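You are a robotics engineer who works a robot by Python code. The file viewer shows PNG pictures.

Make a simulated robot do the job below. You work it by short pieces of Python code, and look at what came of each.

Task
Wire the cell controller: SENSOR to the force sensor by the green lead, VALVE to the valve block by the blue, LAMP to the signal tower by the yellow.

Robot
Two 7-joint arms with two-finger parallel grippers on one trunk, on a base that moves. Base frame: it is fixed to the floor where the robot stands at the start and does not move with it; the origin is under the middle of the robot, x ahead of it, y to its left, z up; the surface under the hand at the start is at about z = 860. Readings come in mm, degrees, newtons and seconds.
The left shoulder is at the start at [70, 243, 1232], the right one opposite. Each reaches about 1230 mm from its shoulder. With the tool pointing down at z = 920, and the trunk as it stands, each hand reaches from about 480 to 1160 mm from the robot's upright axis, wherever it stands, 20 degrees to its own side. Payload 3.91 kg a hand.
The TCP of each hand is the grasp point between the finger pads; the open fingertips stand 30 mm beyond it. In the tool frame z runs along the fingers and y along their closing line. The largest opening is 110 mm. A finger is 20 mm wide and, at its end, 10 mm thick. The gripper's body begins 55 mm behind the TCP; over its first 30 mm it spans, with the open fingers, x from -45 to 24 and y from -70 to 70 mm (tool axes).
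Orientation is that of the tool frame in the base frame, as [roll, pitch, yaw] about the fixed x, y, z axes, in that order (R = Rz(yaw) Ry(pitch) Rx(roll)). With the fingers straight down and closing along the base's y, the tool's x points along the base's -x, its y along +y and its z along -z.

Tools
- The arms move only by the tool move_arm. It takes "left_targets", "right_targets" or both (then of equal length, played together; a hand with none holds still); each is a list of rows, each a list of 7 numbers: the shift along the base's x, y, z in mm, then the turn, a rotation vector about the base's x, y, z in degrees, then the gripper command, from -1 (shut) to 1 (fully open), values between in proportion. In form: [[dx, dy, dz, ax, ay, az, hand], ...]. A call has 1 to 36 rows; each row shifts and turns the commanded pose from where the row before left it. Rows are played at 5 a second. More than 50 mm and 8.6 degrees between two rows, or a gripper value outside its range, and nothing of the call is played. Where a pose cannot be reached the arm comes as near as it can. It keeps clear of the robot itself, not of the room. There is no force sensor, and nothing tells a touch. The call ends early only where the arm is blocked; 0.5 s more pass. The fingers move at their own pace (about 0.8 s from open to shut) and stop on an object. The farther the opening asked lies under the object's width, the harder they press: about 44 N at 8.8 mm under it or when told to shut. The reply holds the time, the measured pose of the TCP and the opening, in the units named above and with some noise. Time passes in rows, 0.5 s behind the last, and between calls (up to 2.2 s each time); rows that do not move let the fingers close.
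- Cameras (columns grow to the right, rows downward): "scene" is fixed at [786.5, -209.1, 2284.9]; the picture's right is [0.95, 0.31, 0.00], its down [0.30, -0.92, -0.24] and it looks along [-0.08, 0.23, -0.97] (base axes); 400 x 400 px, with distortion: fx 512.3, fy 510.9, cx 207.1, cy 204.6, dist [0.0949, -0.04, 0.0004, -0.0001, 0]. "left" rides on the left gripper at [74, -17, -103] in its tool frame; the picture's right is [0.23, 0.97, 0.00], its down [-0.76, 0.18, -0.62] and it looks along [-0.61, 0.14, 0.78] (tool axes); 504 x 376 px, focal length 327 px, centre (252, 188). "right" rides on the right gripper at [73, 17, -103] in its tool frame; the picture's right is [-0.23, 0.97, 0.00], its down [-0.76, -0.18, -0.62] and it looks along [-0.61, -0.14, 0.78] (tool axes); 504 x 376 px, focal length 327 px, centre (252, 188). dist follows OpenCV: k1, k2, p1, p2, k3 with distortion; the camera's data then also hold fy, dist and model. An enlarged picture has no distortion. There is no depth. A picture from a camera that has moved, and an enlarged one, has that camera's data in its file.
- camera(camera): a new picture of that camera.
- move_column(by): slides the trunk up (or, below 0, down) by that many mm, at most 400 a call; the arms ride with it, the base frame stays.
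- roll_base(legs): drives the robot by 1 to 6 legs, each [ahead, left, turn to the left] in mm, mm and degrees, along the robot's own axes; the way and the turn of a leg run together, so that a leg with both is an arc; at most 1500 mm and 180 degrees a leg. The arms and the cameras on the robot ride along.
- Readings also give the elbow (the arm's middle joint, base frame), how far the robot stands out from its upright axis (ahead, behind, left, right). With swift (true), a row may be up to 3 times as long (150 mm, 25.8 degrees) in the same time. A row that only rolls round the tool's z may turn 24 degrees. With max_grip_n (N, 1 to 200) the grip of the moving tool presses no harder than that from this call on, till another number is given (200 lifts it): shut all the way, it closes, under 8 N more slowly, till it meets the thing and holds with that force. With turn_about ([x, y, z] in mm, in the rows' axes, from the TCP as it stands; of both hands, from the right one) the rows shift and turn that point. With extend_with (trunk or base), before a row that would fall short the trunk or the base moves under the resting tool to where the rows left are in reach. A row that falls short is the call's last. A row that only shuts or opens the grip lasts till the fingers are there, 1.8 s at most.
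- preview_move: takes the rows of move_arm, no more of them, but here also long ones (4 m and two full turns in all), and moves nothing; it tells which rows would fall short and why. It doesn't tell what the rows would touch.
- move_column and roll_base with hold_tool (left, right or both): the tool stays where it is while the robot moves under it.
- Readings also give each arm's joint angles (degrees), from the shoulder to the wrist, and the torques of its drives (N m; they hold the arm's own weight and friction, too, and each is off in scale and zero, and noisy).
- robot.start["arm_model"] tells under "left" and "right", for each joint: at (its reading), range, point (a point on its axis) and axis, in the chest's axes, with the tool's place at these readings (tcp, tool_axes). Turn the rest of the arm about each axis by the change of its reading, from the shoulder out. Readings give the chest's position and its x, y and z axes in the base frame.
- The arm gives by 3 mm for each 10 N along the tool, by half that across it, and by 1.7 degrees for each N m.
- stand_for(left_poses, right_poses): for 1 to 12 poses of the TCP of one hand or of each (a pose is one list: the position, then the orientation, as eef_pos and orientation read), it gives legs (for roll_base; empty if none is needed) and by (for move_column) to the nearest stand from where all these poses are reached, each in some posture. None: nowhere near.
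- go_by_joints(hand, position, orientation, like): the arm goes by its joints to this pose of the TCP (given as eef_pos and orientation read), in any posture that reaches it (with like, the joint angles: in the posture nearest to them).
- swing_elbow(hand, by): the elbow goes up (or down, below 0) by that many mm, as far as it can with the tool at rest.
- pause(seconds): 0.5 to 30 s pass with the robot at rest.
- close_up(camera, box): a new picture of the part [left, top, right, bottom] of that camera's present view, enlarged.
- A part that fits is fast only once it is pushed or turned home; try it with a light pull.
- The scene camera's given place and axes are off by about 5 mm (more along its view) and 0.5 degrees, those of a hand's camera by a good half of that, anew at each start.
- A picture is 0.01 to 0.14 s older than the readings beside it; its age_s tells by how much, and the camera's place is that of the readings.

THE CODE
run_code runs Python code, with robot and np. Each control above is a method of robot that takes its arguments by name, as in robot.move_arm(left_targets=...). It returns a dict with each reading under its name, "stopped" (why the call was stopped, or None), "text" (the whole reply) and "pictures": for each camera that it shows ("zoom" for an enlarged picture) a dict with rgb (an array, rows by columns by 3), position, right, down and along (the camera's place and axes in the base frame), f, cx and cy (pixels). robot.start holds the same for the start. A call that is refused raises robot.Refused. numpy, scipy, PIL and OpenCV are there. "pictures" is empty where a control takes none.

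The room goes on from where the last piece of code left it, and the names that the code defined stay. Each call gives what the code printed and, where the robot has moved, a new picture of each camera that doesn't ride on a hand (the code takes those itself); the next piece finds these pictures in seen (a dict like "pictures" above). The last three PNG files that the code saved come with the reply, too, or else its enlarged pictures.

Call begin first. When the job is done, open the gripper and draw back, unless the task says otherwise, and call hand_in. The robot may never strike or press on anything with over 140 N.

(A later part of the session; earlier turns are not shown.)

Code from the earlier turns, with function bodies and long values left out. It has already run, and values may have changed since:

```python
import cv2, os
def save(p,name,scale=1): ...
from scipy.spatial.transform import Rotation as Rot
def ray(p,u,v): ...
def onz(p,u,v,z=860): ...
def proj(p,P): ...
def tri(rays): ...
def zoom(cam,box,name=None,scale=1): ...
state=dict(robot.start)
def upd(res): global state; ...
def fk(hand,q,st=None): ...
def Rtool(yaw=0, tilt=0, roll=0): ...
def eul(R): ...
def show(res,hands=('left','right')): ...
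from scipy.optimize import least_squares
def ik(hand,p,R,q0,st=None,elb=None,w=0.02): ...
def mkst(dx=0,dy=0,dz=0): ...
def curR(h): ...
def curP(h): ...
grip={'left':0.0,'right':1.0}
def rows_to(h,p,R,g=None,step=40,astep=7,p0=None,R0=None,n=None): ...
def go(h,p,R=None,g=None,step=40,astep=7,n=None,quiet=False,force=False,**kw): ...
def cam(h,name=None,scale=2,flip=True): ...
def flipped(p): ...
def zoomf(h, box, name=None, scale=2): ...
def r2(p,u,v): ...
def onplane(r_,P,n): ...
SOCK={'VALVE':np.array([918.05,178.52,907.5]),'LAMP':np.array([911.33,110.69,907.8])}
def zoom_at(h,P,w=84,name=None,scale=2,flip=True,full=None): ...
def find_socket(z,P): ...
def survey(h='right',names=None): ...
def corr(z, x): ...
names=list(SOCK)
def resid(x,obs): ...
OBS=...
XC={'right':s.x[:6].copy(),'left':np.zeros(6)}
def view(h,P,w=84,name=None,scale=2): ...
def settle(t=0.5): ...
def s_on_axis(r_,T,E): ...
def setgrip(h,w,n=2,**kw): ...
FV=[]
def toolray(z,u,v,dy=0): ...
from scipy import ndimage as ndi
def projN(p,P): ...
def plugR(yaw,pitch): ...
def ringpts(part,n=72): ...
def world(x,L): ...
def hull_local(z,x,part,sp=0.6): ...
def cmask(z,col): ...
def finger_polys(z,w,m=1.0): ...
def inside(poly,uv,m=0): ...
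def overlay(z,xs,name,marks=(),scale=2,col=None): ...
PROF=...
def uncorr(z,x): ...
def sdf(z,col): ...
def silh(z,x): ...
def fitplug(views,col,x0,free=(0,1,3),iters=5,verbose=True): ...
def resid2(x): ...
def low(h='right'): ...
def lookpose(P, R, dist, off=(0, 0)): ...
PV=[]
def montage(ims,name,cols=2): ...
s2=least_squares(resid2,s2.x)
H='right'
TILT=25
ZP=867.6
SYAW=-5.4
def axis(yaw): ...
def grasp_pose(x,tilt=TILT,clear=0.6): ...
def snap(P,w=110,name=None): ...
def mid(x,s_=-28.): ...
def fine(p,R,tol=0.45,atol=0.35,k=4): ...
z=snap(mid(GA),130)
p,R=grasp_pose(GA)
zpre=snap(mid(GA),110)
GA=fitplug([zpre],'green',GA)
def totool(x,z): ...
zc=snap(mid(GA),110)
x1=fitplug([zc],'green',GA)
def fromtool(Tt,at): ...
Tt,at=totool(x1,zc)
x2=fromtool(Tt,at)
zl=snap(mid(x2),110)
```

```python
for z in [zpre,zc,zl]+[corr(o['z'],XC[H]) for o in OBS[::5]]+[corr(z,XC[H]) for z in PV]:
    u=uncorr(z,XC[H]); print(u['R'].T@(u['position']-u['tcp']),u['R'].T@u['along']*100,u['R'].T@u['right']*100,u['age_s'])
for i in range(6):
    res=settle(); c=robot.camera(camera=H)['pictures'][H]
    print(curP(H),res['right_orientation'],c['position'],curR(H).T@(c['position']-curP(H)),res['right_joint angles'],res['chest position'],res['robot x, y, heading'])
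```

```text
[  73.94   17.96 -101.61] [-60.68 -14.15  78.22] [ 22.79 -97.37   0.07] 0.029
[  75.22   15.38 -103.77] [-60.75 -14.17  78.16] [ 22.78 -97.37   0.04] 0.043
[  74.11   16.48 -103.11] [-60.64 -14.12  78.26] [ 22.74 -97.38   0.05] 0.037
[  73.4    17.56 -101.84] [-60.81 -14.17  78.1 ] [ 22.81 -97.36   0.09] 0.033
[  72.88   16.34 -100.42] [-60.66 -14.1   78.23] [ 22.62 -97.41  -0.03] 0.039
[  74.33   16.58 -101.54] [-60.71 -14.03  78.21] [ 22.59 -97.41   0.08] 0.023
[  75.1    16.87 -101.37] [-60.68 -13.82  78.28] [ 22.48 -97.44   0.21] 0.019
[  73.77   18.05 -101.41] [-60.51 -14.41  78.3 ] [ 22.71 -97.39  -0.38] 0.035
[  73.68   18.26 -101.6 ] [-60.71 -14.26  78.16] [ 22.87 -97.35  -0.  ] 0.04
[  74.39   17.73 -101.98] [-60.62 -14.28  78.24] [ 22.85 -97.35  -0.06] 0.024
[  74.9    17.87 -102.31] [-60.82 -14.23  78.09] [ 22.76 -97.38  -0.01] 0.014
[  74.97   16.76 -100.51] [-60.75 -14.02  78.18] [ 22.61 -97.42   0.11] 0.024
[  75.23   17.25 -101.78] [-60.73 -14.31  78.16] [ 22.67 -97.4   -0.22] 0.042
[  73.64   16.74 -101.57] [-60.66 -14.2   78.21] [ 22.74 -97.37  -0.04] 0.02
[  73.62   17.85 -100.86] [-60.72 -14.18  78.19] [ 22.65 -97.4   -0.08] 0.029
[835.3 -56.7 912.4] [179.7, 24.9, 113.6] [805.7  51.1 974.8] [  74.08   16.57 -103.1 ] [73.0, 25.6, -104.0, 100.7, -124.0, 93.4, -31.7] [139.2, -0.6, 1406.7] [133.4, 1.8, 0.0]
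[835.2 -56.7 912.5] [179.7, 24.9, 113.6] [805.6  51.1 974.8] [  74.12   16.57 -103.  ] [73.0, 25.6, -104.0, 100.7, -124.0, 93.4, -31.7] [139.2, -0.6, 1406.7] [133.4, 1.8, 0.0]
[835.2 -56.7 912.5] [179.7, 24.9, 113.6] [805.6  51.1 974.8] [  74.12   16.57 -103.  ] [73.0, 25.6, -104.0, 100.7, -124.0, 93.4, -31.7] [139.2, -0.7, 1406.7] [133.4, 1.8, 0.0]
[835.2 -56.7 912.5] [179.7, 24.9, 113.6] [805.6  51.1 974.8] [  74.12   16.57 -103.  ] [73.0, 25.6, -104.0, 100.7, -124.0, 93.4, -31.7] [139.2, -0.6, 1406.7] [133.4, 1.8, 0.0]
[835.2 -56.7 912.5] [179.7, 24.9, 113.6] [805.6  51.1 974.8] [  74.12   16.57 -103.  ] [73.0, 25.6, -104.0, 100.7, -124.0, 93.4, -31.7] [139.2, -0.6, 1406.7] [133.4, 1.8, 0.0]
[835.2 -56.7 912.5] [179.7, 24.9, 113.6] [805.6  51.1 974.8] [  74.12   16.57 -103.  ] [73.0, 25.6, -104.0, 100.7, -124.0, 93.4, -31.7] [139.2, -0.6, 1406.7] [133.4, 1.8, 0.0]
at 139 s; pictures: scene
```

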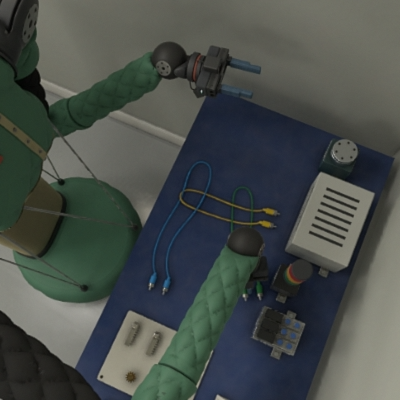

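```python
allz=[o['z'] for o in OBS]+PV+FV
CT=np.mean([z['R'].T@(z['position']-z['tcp']) for z in allz],0)
MC=Rot.from_matrix([z['R'].T@np.c_[-np.array(z['right']),-np.array(z['down']),z['along']] for z in allz]).mean().as_matrix()
print(CT,MC)
def campose(c,flip=False):
    sg=-1 if flip else 1
    R=Rot.from_matrix(np.c_[sg*np.array(c['right']),sg*np.array(c['down']),c['along']]@MC.T).as_matrix()
    return np.array(c['position'])-R@CT,R
def pose():
    return campose(robot.camera(camera=H)['pictures'][H])
p0,R0_=pose()
for i in range(8):
    d=[0,0,0.5] if i<4 else [-0.5,0,0]
    res=upd(robot.move_arm(right_targets=[d+[0,0,0,-1]])); settle(); p,R=pose(); print(curP(H)-p0,p-p0,eul(R))
```

```text
[  74.25   17.17 -101.62] [[-0.23 -0.76 -0.61]
 [ 0.97 -0.18 -0.14]
 [-0.   -0.62  0.78]]
[ 1.3  -0.8  -0.66] [ 1.3   0.6  -0.02] [179.63  24.98 113.49]
[ 1.3  -0.8  -0.66] [ 1.3   0.49 -0.01] [179.63  24.98 113.49]
[0.3  1.5  1.24] [ 0.07 -0.83  0.89] [179.72  24.86 113.53]
[0.2  1.5  1.24] [ 0.07 -0.83  0.88] [179.72  24.86 113.53]
[0.   2.   1.74] [-0.13 -0.33  1.39] [179.72  24.86 113.53]
[-0.8  -0.4   1.04] [ 0.78 -0.63  2.19] [179.74  24.86 113.55]
[-0.9  -0.4   1.04] [ 0.79 -0.62  2.19] [179.73  24.86 113.55]
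[-2.4  -0.3   0.04] [-1.19  0.27  2.07] [179.76  24.9  113.63]
at 146 s; pictures: scene
```

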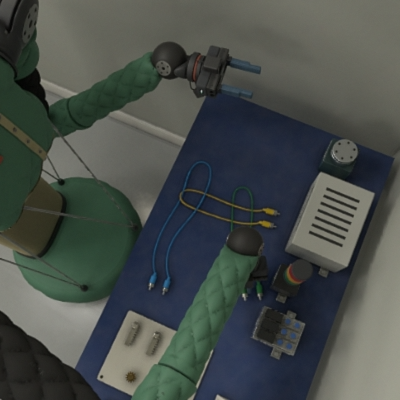

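```python
def retool(z):
    u=uncorr(z,XC[H]); u['tcp'],u['R']=campose(u,flip=True); return corr(u,XC[H])
def snap(P,w=110,name=None):
    z=zoom_at(H,P,w); z['w']=state[H+'_width']; z['tcp'],z['R']=campose(z,flip=True); z=corr(z,XC[H])
    if name: save(z,name,2)
    return z
def occluded(z,P,m=0.8):
    # world points hidden by a finger
    if z.get('w') is None: return np.zeros(len(P),bool)
    o=z['R'].T@(z['position']-z['tcp']); Q=(P-z['tcp'])@z['R']; d=Q-o; occ=np.zeros(len(P),bool); w=z['w']
    for sg in(1,-1):
        for (z0,z1,th) in[(-2,30.5,11),(-60,4,17)]:
            ys=sorted([sg*(w/2-m),sg*(w/2+th+m)]); lo=np.array([-10-m,ys[0],z0]); hi=np.array([10+m,ys[1],z1+m])
            with np.errstate(divide='ignore',invalid='ignore'):
                t1=(lo-o)/d; t2=(hi-o)/d
            tn=np.minimum(t1,t2).max(1); tf=np.maximum(t1,t2).min(1)
            occ|=(tn<tf)&(tn<1.0)
    return occ
def silh(z,x):
    Lb,pb=hull_local(z,x,'body',0.4); Lc,pc=hull_local(z,x,'cone',0.4)
    s_=z['f']/((x[:3]-z['position'])@z['along'])
    Lb=Lb[~inside(pc,projN(z,world(x,Lb)),0.7*s_)]; Lc=Lc[~inside(pb,projN(z,world(x,Lc)),0.7*s_)&(Lc[:,0]>-47)]
    if (z['position']-world(x,np.array([[-17.7,0,0]]))[0])@plugR(x[3],x[4])[:,0]>-8: Lb=Lb[Lb[:,0]<-19.5]
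    L=np.r_[Lb,Lc]; uv=projN(z,world(x,L)); H_,W_=z['rgb'].shape[:2]
    ok=(uv[:,0]>2)&(uv[:,1]>2)&(uv[:,0]<W_-3)&(uv[:,1]<H_-3)&~occluded(z,world(x,L))
    return L[ok],s_
PROF['shell']=[(-8.5,7.0),(-8.9,7.45),(-17.1,7.45),(-17.7,6.8)]; PROF['cone']=[(-39,4.8),(-48.7,2.95)]
zpre,zc,zl=retool(zpre),retool(zc),retool(zl)
for z in(zpre,zc):
    x=fitplug([z],'green',GA); print('tcp',z['tcp'],totool(x,z)); x=fitplug([z],'green',GA,free=(0,1,2,3));print(totool(x,z))
x=fitplug([zc],'green',GA); Tt,at=totool(x,zc)
def fromtool(Tt,at,z=None):
    p,R=(z['tcp'],z['R']) if z else pose()
    T=p+R@Tt; a=R@at
    return np.r_[T,np.degrees(np.arctan2(a[1],a[0])),np.degrees(np.arcsin(a[2]))]
overlay(zc,[x],'a.png',col='green'); overlay(zl,[fromtool(Tt,at,zl)],'b.png')
go(H,[810,-30,965],Rtool(-55,25),step=20,quiet=True)
go(H,[770,100,975],Rtool(-30,25),step=20,quiet=True)
go(H,[770,230,965],Rtool(-10,25),step=20)
```

```text
fit [851.07 -91.54 867.6  -66.81   0.  ] n 160 med 0.134 bias 0.097 out 0.13
tcp [835.73 -56.55 892.62] (array([-24.11,   0.39,  38.78]), array([-0.91,  0.  ,  0.42]))
fit [851.31 -92.62 866.85 -66.83   0.  ] n 160 med 0.146 bias 0.012 out 0.11
(array([-24.78,   0.18,  39.91]), array([-0.91,  0.  ,  0.42]))
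fit [850.27 -91.64 867.6  -66.99   0.  ] n 37 med 0.071 bias -0.071 out 0.0
tcp [835.04 -56.52 893.05] (array([-23.97,   0.25,  39.23]), array([-0.91, -0.  ,  0.42]))
fit [850.43 -89.74 868.95 -66.15   0.  ] n 43 med 0.068 bias -0.014 out 0.0
(array([-23.01,   1.14,  37.29]), array([-0.91,  0.01,  0.42]))
fit [850.27 -91.64 867.6  -66.99   0.  ] n 37 med 0.071 bias -0.071 out 0.0
right [770.8 230.5 964.5] [179.4  25.  169.8] w 13.2 q [  78.8    3.1 -108.2   98.9 -128.8   82.7  -65.1] elb [ 730.7 -235.6 1290.5]
at 152 s; pictures: scene, a.png, b.png
```

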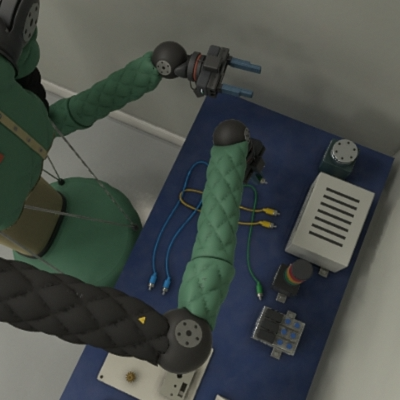

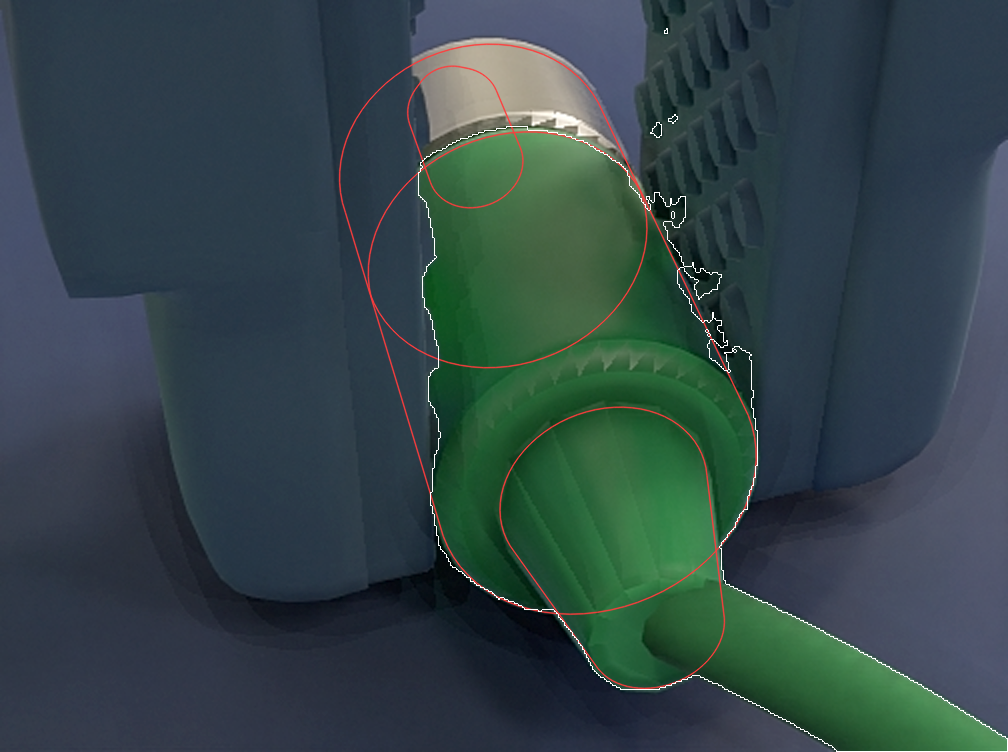

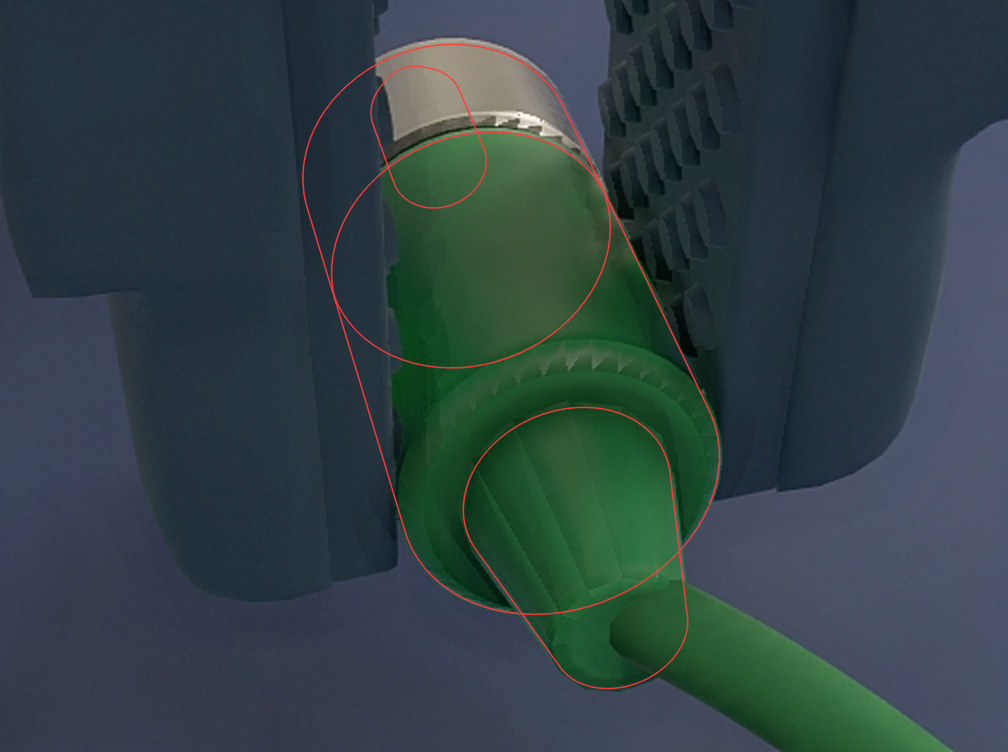

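```python
n_s=axis(SYAW); l_s=np.array([-n_s[1],n_s[0],0]); u_s=np.array([0,0,1.]); RS=np.c_[n_s,l_s,u_s]
Tt=np.array([-23.85,0.3,38.8]); print(at)
def insertR():
    # tool orientation that makes the held plug's axis the socket's
    pitch=np.degrees(np.arctan2(at[2],-at[0]))
    return Rtool(SYAW,pitch)
def insertP(name,gap): return SOCK[name]-gap*n_s-insertR()@Tt
go(H,insertP('force',70)+[0,-20,15],insertR(),step=20,quiet=True)
go(H,insertP('force',35),insertR(),step=15); settle()
z=snap(SOCK['force']-15*n_s,130); overlay(z,[fromtool(Tt,at,z)],'a.png',marks=[SOCK['force']])
zoom_at('scene',[830,250,870],150,'b.png');
save(flipped(cam(H)),'c.png',2)
```

```text
[-0.91 -0.    0.42]
right [867.1 375.7 928.9] [-179.8   24.6  174.8] w 13.2 q [  75.2  -12.7 -107.    68.3 -124.9   73.9  -82.4] elb [ 697.8  -86.7 1267.1]
at 155 s; pictures: scene, a.png, b.png, c.png
```

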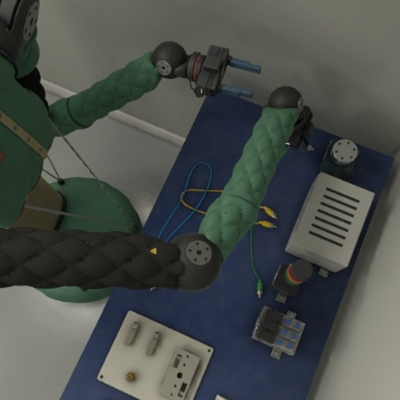

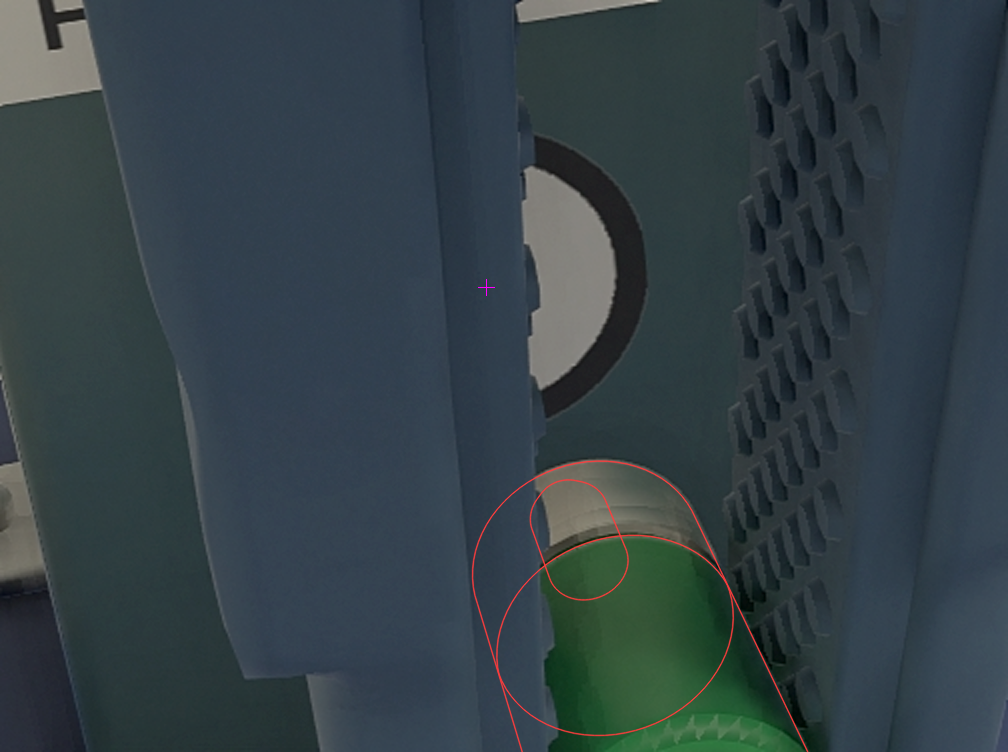

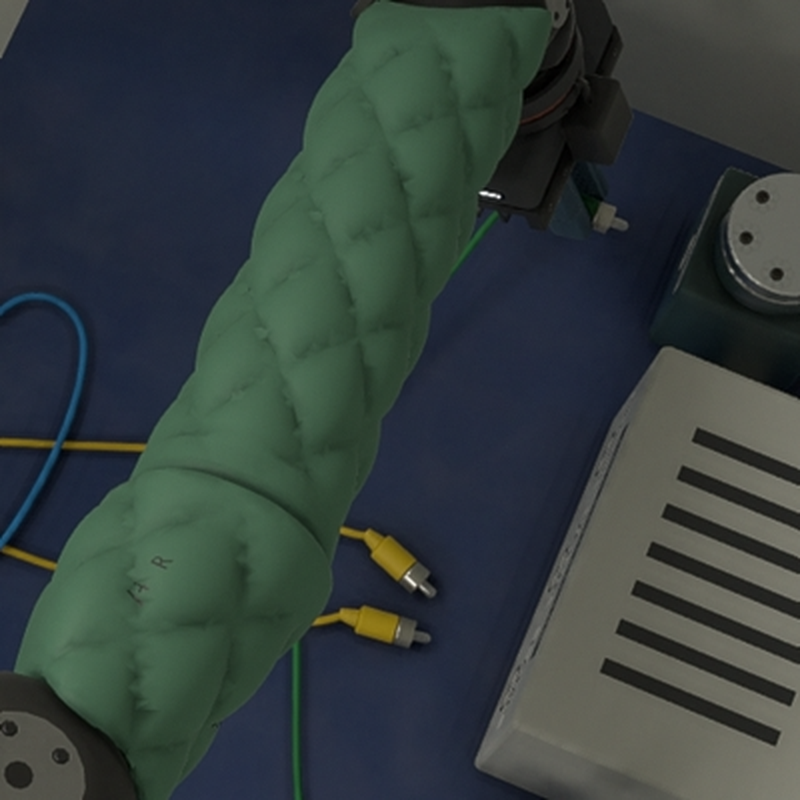

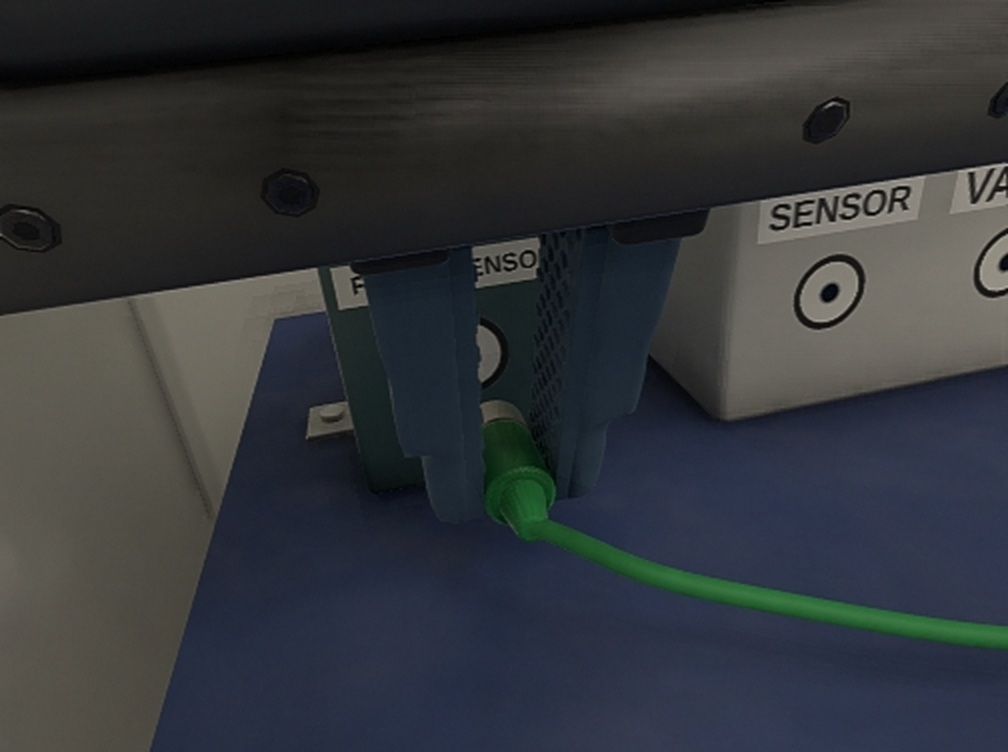

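```python
def ringfit(z,P,xplug=None,R0=10.45,freeR=False,dbg=None):
    g=cv2.GaussianBlur(np.asarray(z['rgb']).astype(np.float32).mean(2),(0,0),0.7)
    c=np.zeros(2); Rr=R0; th=np.radians(np.arange(0,360,3)); D=np.c_[np.cos(th),np.sin(th)]; Hh,Ww=g.shape
    polys=[hull_local(z,xplug,p)[1] for p in PROF] if xplug is not None else []
    sc=z['f']/((P-z['position'])@z['along'])
    for rng in (3.0,1.2):
        rs=np.arange(-rng,rng+.01,0.05); pts=[]
        for d in D:
            Q2=c+np.outer(Rr+rs,d); Q=P+Q2@np.array([l_s,u_s]); uv=projN(z,Q)
            if uv.min()<1 or uv[:,0].max()>Ww-2 or uv[:,1].max()>Hh-2: continue
            prof=ndi.map_coordinates(g,[uv[:,1],uv[:,0]],order=1)
            gr=-ndi.gaussian_filter1d(prof,2,order=1,mode='nearest'); k=int(np.argmax(gr))
            if k<6 or k>len(rs)-7: continue
            a_,b_=prof[max(0,k-14):k-4].mean(),prof[k+5:k+15].mean()
            if a_<1.7*b_+8: continue
            if occluded(z,Q[[k-6,k+6]],m=0.5).any(): continue
            if any(inside(pl,uv[k:k+1],1.0*sc)[0] for pl in polys): continue
            w_=np.clip(gr[k-6:k+7],0,None)**2; pts.append(w_@Q2[k-6:k+7]/w_.sum())
        pts=np.array(pts)
        if len(pts)<12: return None
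        f=lambda v:np.linalg.norm(pts-v[:2],axis=1)-(v[2] if freeR else R0)
        s_=least_squares(f,np.r_[c,Rr] if freeR else c,loss='cauchy',f_scale=0.1); c=s_.x[:2]; Rr=s_.x[2] if freeR else R0
    return P+c@np.array([l_s,u_s]),Rr,len(pts),np.median(np.abs(s_.fun))
rr=[]
for o in OBS:
    q=corr(o['z'],XC[H]); q['w']=110; r_=ringfit(q,SOCK[o['n']],freeR=True)
    if r_: rr.append(np.r_[(r_[0]-SOCK[o['n']])@RS,r_[1],r_[2],r_[3]])
rr=np.array(rr); print(rr.mean(0),rr.std(0)); RR=np.median(rr[:,3])
def measure(name,img='a.png'):
    xp=fromtool(Tt,at); z=snap((SOCK[name]+xp[:3])/2-[0,0,3],110); xp=fromtool(Tt,at,z)
    r_=ringfit(z,SOCK[name],xp,RR)
    if r_ is None: print('no ring'); C=SOCK[name]
    else: C=r_[0]
    e=(C-xp[:3])@RS
    print('socket-tip (gap,left,up)',e,'by readings',(SOCK[name]-xp[:3])@RS,'n',r_ and r_[2],'ang',xp[3]-SYAW,xp[4])
    if img:
        t=np.linspace(0,2*np.pi,16,endpoint=False)
        overlay(z,[xp],img,marks=[C]+[C+RR*(np.cos(a)*l_s+np.sin(a)*u_s) for a in t])
    return e,xp
e,xp=measure('force')
```

```text
[ -0.     0.02   0.13  10.49 117.79   0.02] [0.   0.37 0.38 0.04 8.96 0.  ]
socket-tip (gap,left,up) [34.32 -0.2   0.57] by readings [34.32 -0.33  0.41] n 28 ang 0.011003812532745627 -0.268942113804625
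at 155 s; pictures: a.png
```

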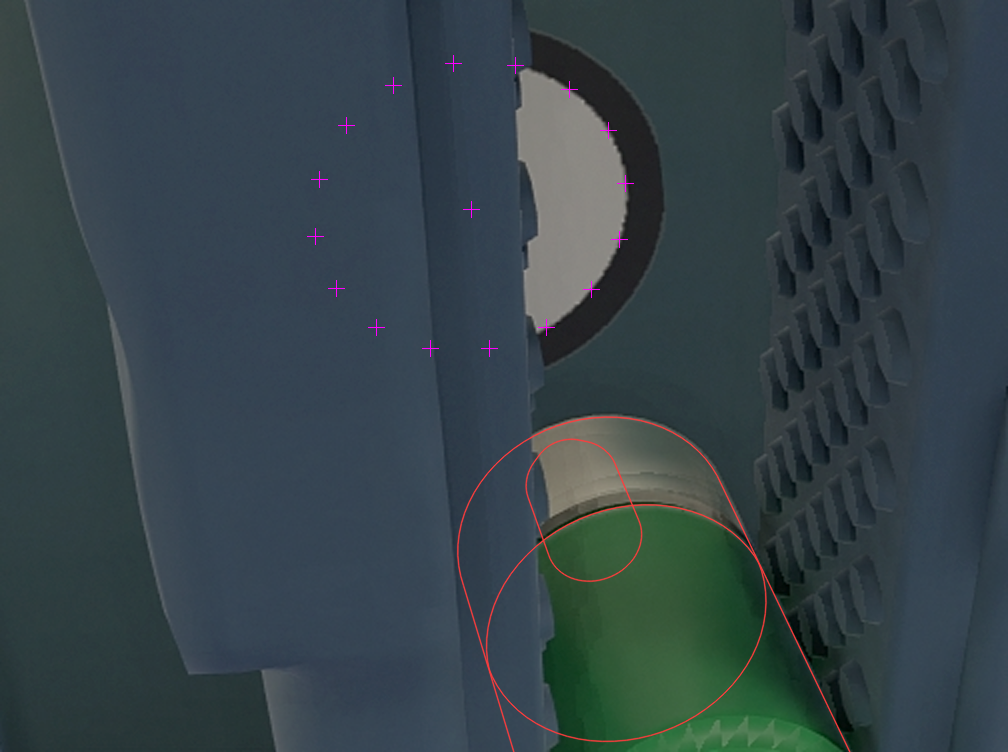

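```python
def rel(d,n=None,rv=(0,0,0),step=5,wait=True):
    d=np.array(d,float); n=n or max(1,int(np.ceil(np.linalg.norm(d)/step)))
    res=upd(robot.move_arm(**{H+'_targets':[[float(a) for a in np.r_[d/n,np.array(rv)/n,grip[H]]]]*n}))
    if res.get('stopped') or 'out of reach' in res['text']: print('!!',res['text'])
    if wait: res=settle()
    return res
for gap in (15,7,3):
    rel(RS@np.array([e[0]-gap,0.8*e[1],0.8*e[2]]))
    e,xp=measure('force'); print(state['right_joint torques'])
zoom_at('scene',SOCK['force']-[10,0,0],66,'b.png');
```

```text
socket-tip (gap,left,up) [16.32  0.02 -1.25] by readings [16.32  1.27 -0.75] n 32 ang -0.10575336338382879 -0.24496736546801068
[54.27, -7.8, 15.97, -0.81, -0.69, 0.43, 0.54]
socket-tip (gap,left,up) [7.   0.05 1.18] by readings [7.   0.69 1.45] n 33 ang -0.008302332113641953 -0.3247605613616339
[53.77, -7.91, 15.3, -0.37, -0.58, 0.27, 0.46]
socket-tip (gap,left,up) [1.95 0.36 0.43] by readings [ 1.95  0.56 -1.35] n 30 ang -0.01089965412986249 -0.23631546815109494
[53.69, -8.09, 15.48, 0.57, -0.74, 0.25, 0.52]
at 160 s; pictures: scene, a.png, b.png
```

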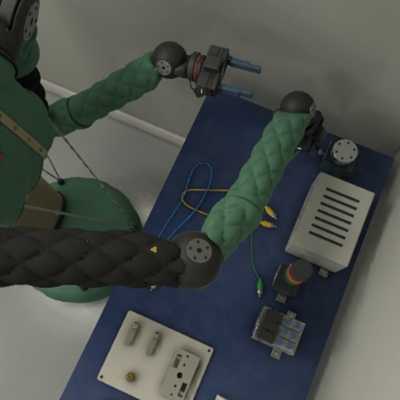

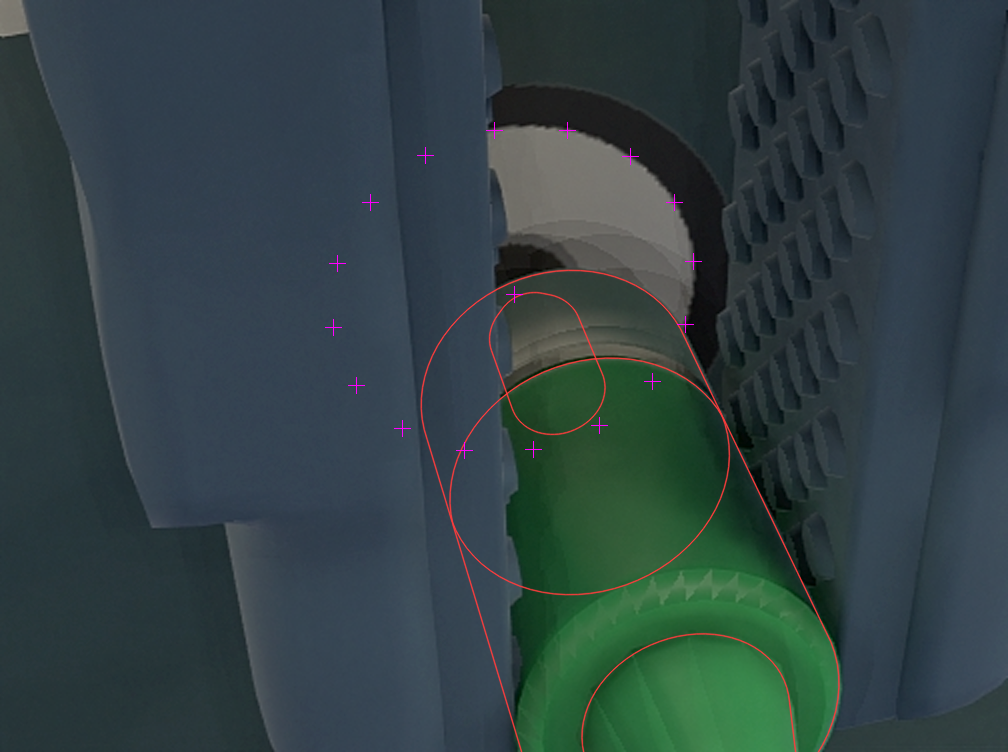

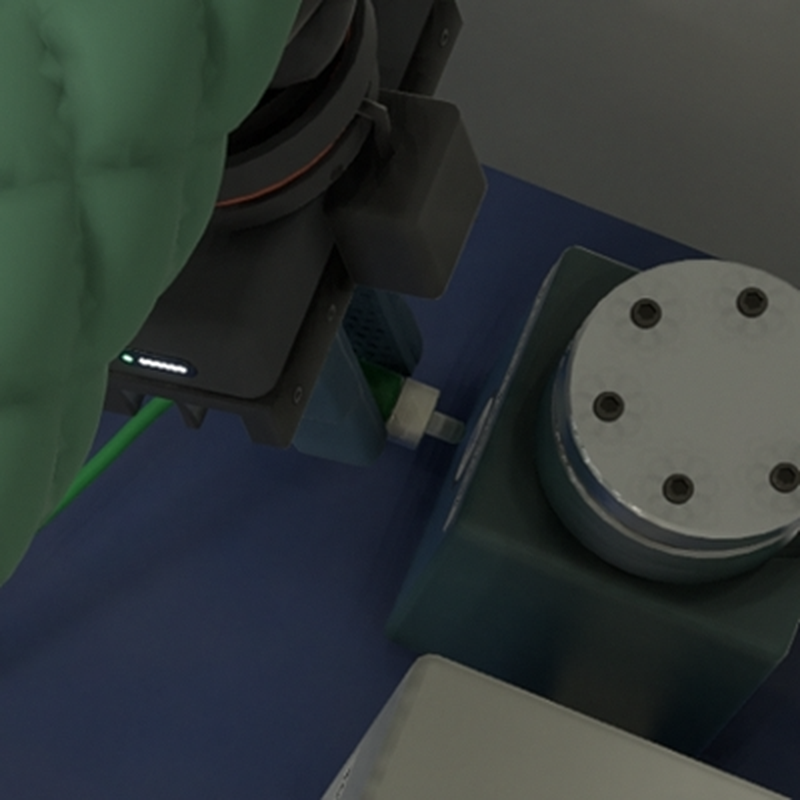

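```python
def force(tq0):
    q=np.array(state[H+'_joint angles'],float); p,R,_=fk(H,q); pt=R@np.array([0,0,28.])+p
    J=np.zeros((3,7))
    for i in range(7):
        qq=q.copy(); qq[i]+=0.1; p2,R2,_=fk(H,qq); J[:,i]=(R2@np.array([0,0,28.])+p2-pt)/np.radians(0.1)/1000
    w=1/np.array([0.7,0.7,0.7,0.7,0.1,0.1,0.1])
    return np.linalg.lstsq(J.T*w[:,None],(np.array(state[H+'_joint torques'])-tq0)*w,rcond=None)[0]@RS
tq0=np.array(state['right_joint torques'])
for i in range(6):
    rel(n_s*2); e,xp=measure('force'); F=force(tq0); print('   F',F,'tcp gap',(SOCK['force']-curP(H)-curR(H)@Tt)@n_s)
    if abs(F[0])>15: break
zoom_at('scene',SOCK['force']-[10,0,0],66,'b.png');
```

```text
socket-tip (gap,left,up) [-0.07  0.02  0.57] by readings [-0.07  0.28 -0.34] n 22 ang -0.04148430698145056 -0.32863434394994046
   F [ 1.    1.13 -0.16] tcp gap 1.3791732604942084
socket-tip (gap,left,up) [-2.04  0.12  0.75] by readings [-2.04 -0.12  0.44] n 21 ang -0.06684931252305226 -0.32016727414192747
   F [3.3  1.01 0.34] tcp gap -0.7558644630449809
socket-tip (gap,left,up) [-3.34  0.23  0.94] by readings [-3.34  0.44 -0.66] n 20 ang 0.007940633361918081 -0.5166329119938409
   F [4.75 0.89 0.94] tcp gap -2.1195172910992905
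socket-tip (gap,left,up) [-2.78 -0.02  0.19] by readings [-2.78 -0.51  0.35] n 19 ang 0.07534149414460067 -0.5883551643373923
   F [6.54 0.8  1.28] tcp gap -3.260248212705719
socket-tip (gap,left,up) [-3.86  0.02  0.32] by readings [-3.86  1.07 -0.35] n 19 ang -0.03931538476513463 -0.6498848826442026
   F [8.94 2.64 0.89] tcp gap -4.439081610156889
socket-tip (gap,left,up) [-5.97  0.19  0.89] by readings [-5.97  0.15 -0.57] n 18 ang -0.09341861201291657 -0.9616718385594354
   F [11.94  3.24  2.28] tcp gap -5.781715374078334
at 166 s; pictures: scene, a.png, b.png
```

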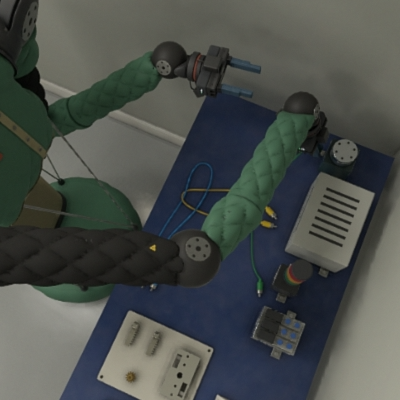

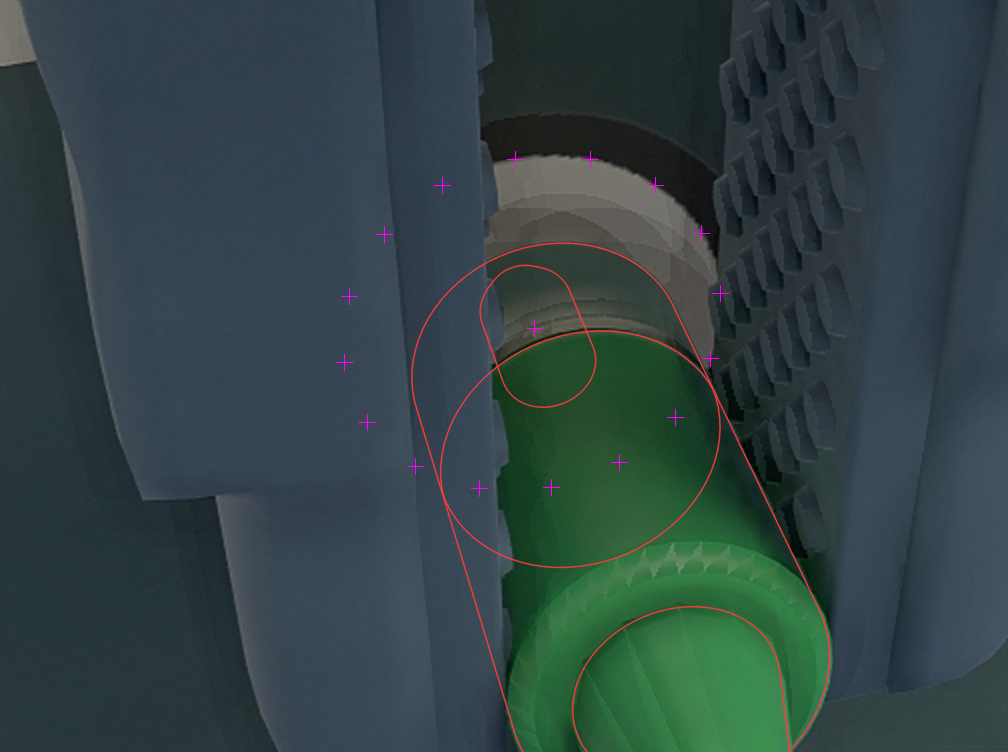

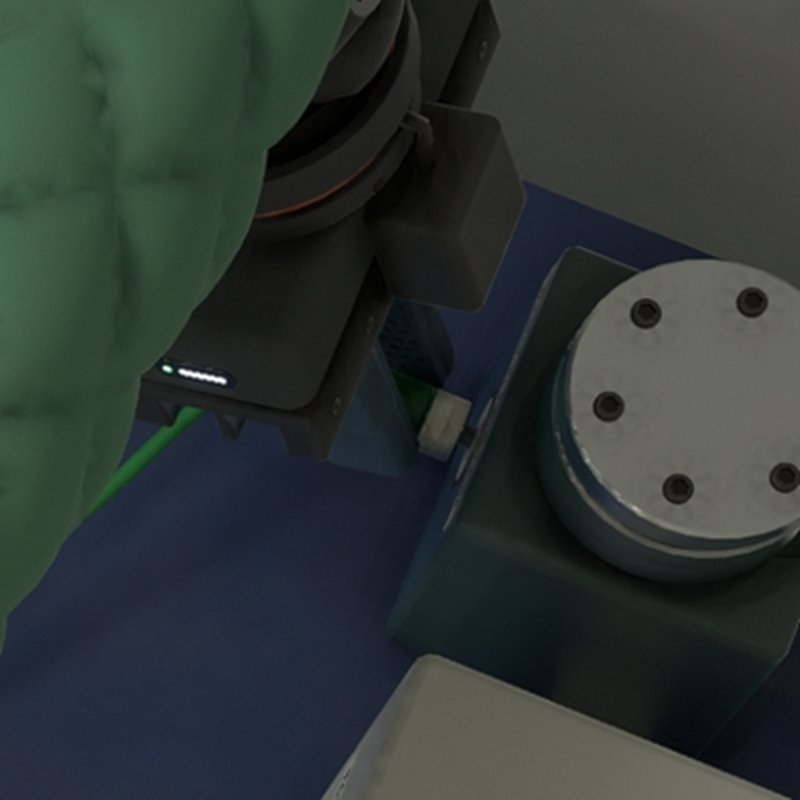

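```python
def depth(e): return -(e[0]+(e[2]-0.4)/0.47)
for i in range(7):
    rel(n_s*1.5); e,xp=measure('force'); F=force(tq0); print('   F',F,'depth',round(depth(e),2))
    if abs(F[0])>24: break
zoom_at('scene',SOCK['force']-[10,0,0],66,'b.png');
```

```text
socket-tip (gap,left,up) [-7.37  0.03  0.22] by readings [-7.37  0.31  0.77] n 17 ang -0.08838377606831216 -0.6542832532124726
   F [9.66 3.13 1.34] depth 7.76
socket-tip (gap,left,up) [-8.87  0.08  0.36] by readings [-8.87  0.51 -0.43] n 17 ang -0.023180151620485034 -0.7625841320713974
   F [9.22 1.67 2.54] depth 8.97
socket-tip (gap,left,up) [-9.27  0.14  0.58] by readings [-9.27  1.28  0.42] n 17 ang -0.055124001590906246 -0.8647500446636477
   F [12.67  2.66  2.32] depth 8.9
socket-tip (gap,left,up) [-9.2   0.11  0.55] by readings [-9.2  -0.01 -0.24] n 16 ang -0.1118240977425593 -1.0573142275216332
   F [18.3   5.79  1.83] depth 8.87
socket-tip (gap,left,up) [-9.24  0.11  0.58] by readings [-9.24  0.04 -0.26] n 16 ang -0.08338557922458723 -1.1721158848690845
   F [20.91  5.85  3.46] depth 8.86
socket-tip (gap,left,up) [-9.03  0.07  0.45] by readings [-9.03  0.71 -0.45] n 17 ang -0.2007771825287934 -1.2274792834364376
   F [24.32  7.35  1.91] depth 8.92
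at 171 s; pictures: scene, a.png, b.png
```

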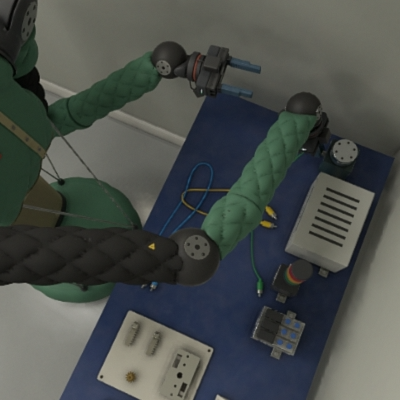

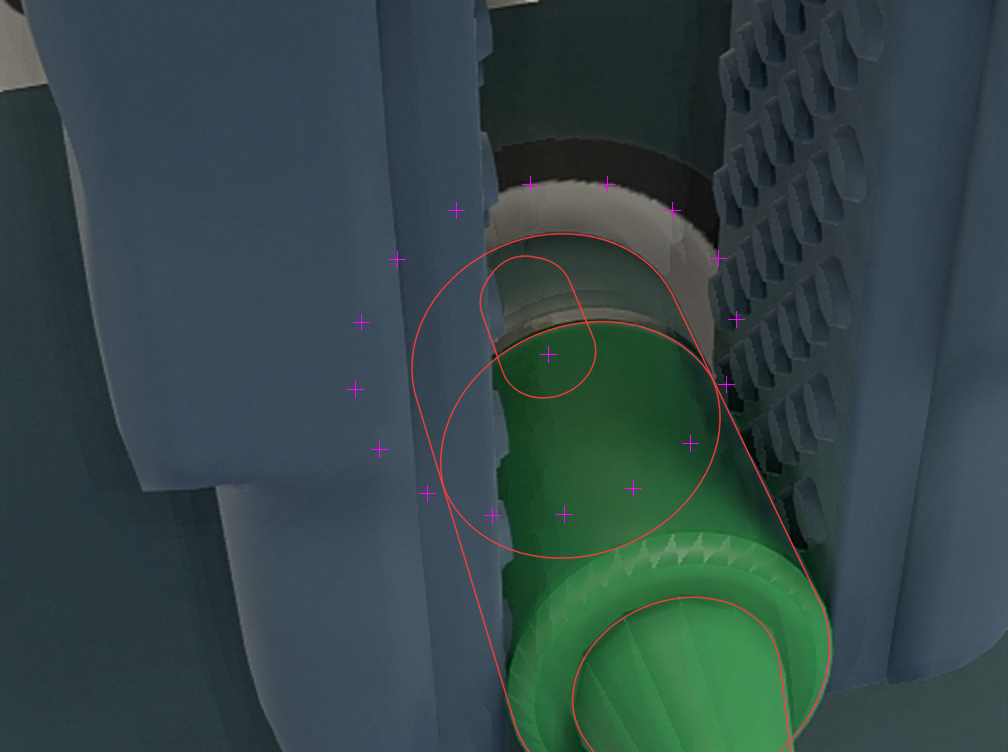

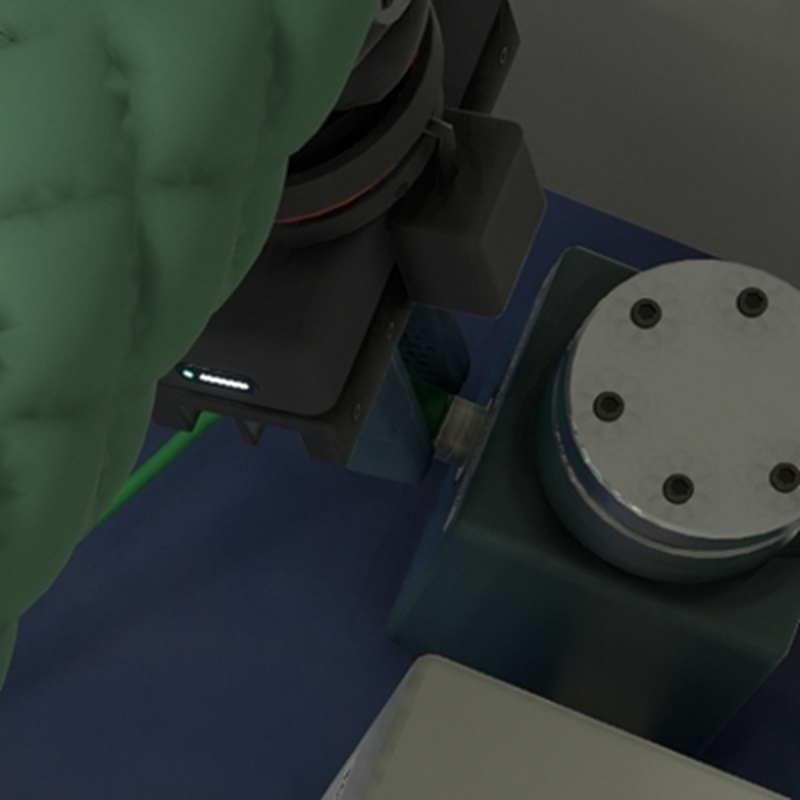

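```python
rel(-n_s*8.5,step=3); e,xp=measure('force',None); print('   F',force(tq0),'depth',round(depth(e),2))
rel(-n_s*2); e,xp=measure('force',None); print('   F',force(tq0),'depth',round(depth(e),2))
rel(n_s*2.5); e,xp=measure('force',None); print('   F',force(tq0),'depth',round(depth(e),2))
setgrip(H,32); settle()
rel(-curR(H)[:,2]*45,step=15)
xs=np.r_[SOCK['force']+8.7*n_s,SYAW,0]
z=snap(mid(xs,-20),130); overlay(z,[xs],'a.png')
go(H,[800,150,1010],Rtool(-5,10),quiet=True)
go(H,[720,-120,1050],Rtool(-5,10),quiet=True)
zoom_at('scene',[820,230,870],150,'b.png'); zoom_at('scene',SOCK['force']-[10,0,0],66,'c.png');
```

```text
socket-tip (gap,left,up) [-9.46  0.16  0.63] by readings [-9.46 -1.07  0.52] n 17 ang -0.11476698604863511 -0.5127124546426653
   F [3.99 1.97 2.19] depth 8.96
socket-tip (gap,left,up) [-8.03 -0.1  -0.16] by readings [-8.03 -0.38 -0.78] n 17 ang -0.00695933128492765 -0.3479821435874997
   F [-2.13  0.62  4.1 ] depth 9.23
socket-tip (gap,left,up) [-8.03 -0.09 -0.17] by readings [-8.03  0.9  -0.43] n 17 ang -0.08176191613358608 -0.5309541474731202
   F [3.1  2.01 3.51] depth 9.25
at 182 s; pictures: scene, a.png, b.png, c.png
```

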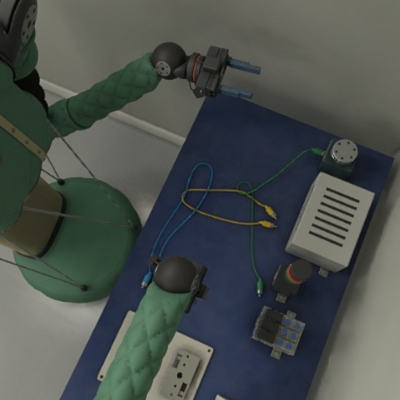

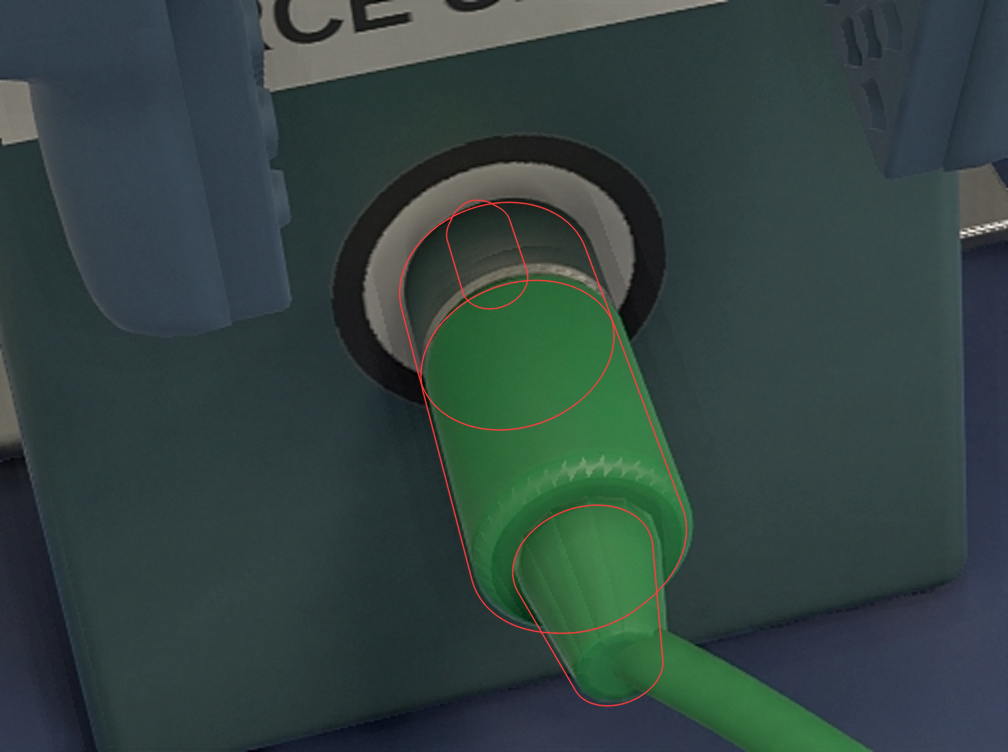

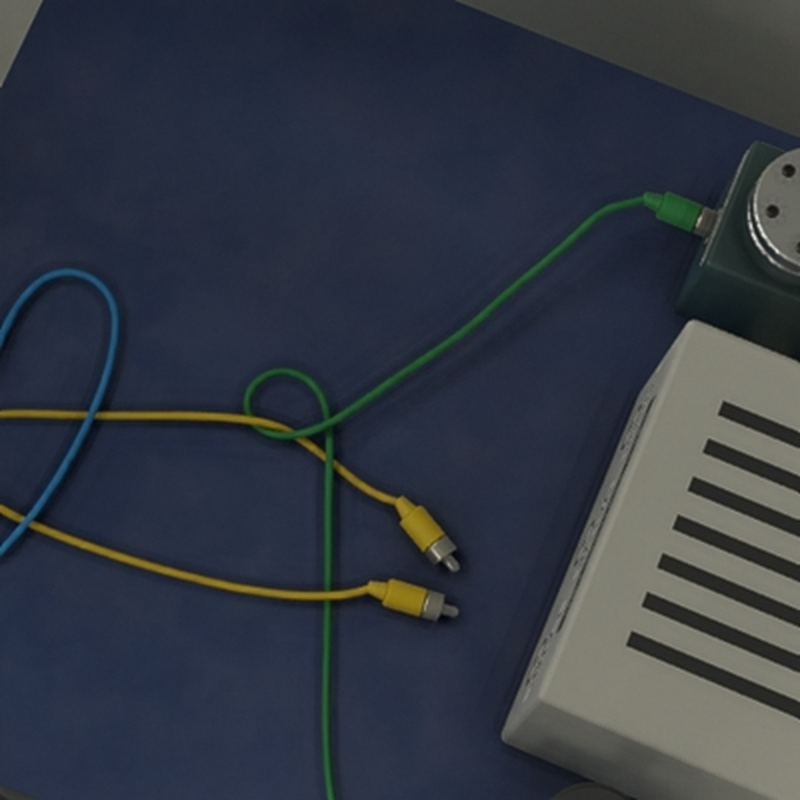

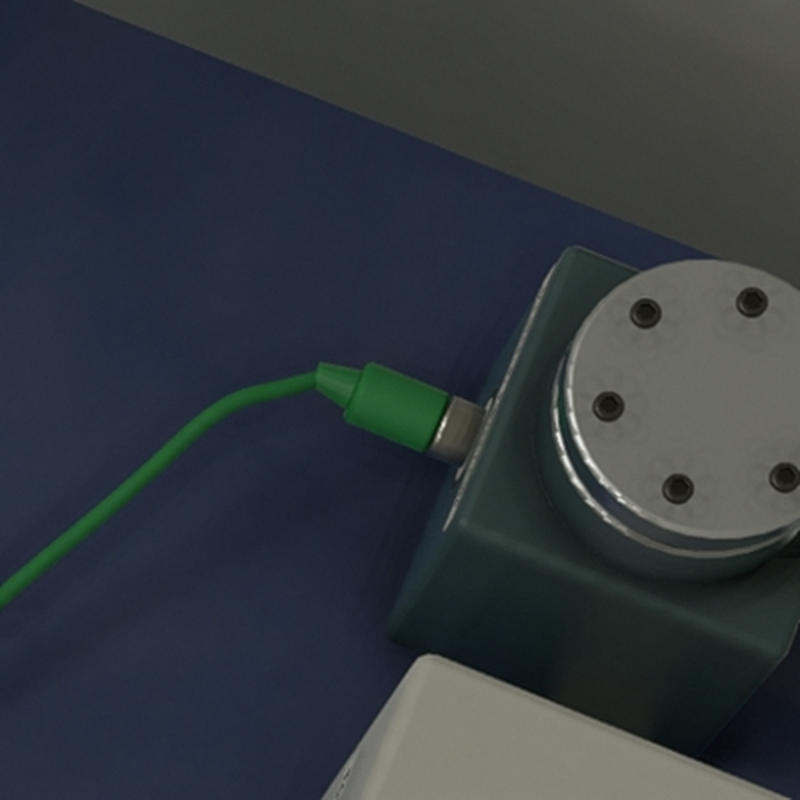

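```python
def locate(x,col,w=130,name='a.png'):
    z=snap(mid(x),w); x=fitplug([z],col,x); overlay(z,[x],name); return x
def pregrasp(x,col,op=28,tilt=TILT):
    p,R=grasp_pose(x,tilt)
    setgrip(H,44); go(H,p+[0,0,60]-20*axis(x[3]),R,quiet=True); settle()
    return locate(x,col)
Y2=np.array([872,131.5,ZP,2,0]); Y1=np.array([868,158,ZP,-35,0])
go(H,[780,80,1000],Rtool(0,20),quiet=True)
Y2=pregrasp(Y2,'yellow')
z=snap(mid(Y2)+[0,20,0],200); Y1=fitplug([z],'yellow',Y1,iters=8); overlay(z,[Y1,Y2],'b.png');
```

```text
fit [872.43 132.92 867.6    1.5    0.  ] n 168 med 0.173 bias -0.173 out 0.0
fit [865.49 154.86 867.6  -34.05   0.  ] n 184 med 0.157 bias -0.157 out 0.0
at 187 s; pictures: scene, a.png, b.png
```

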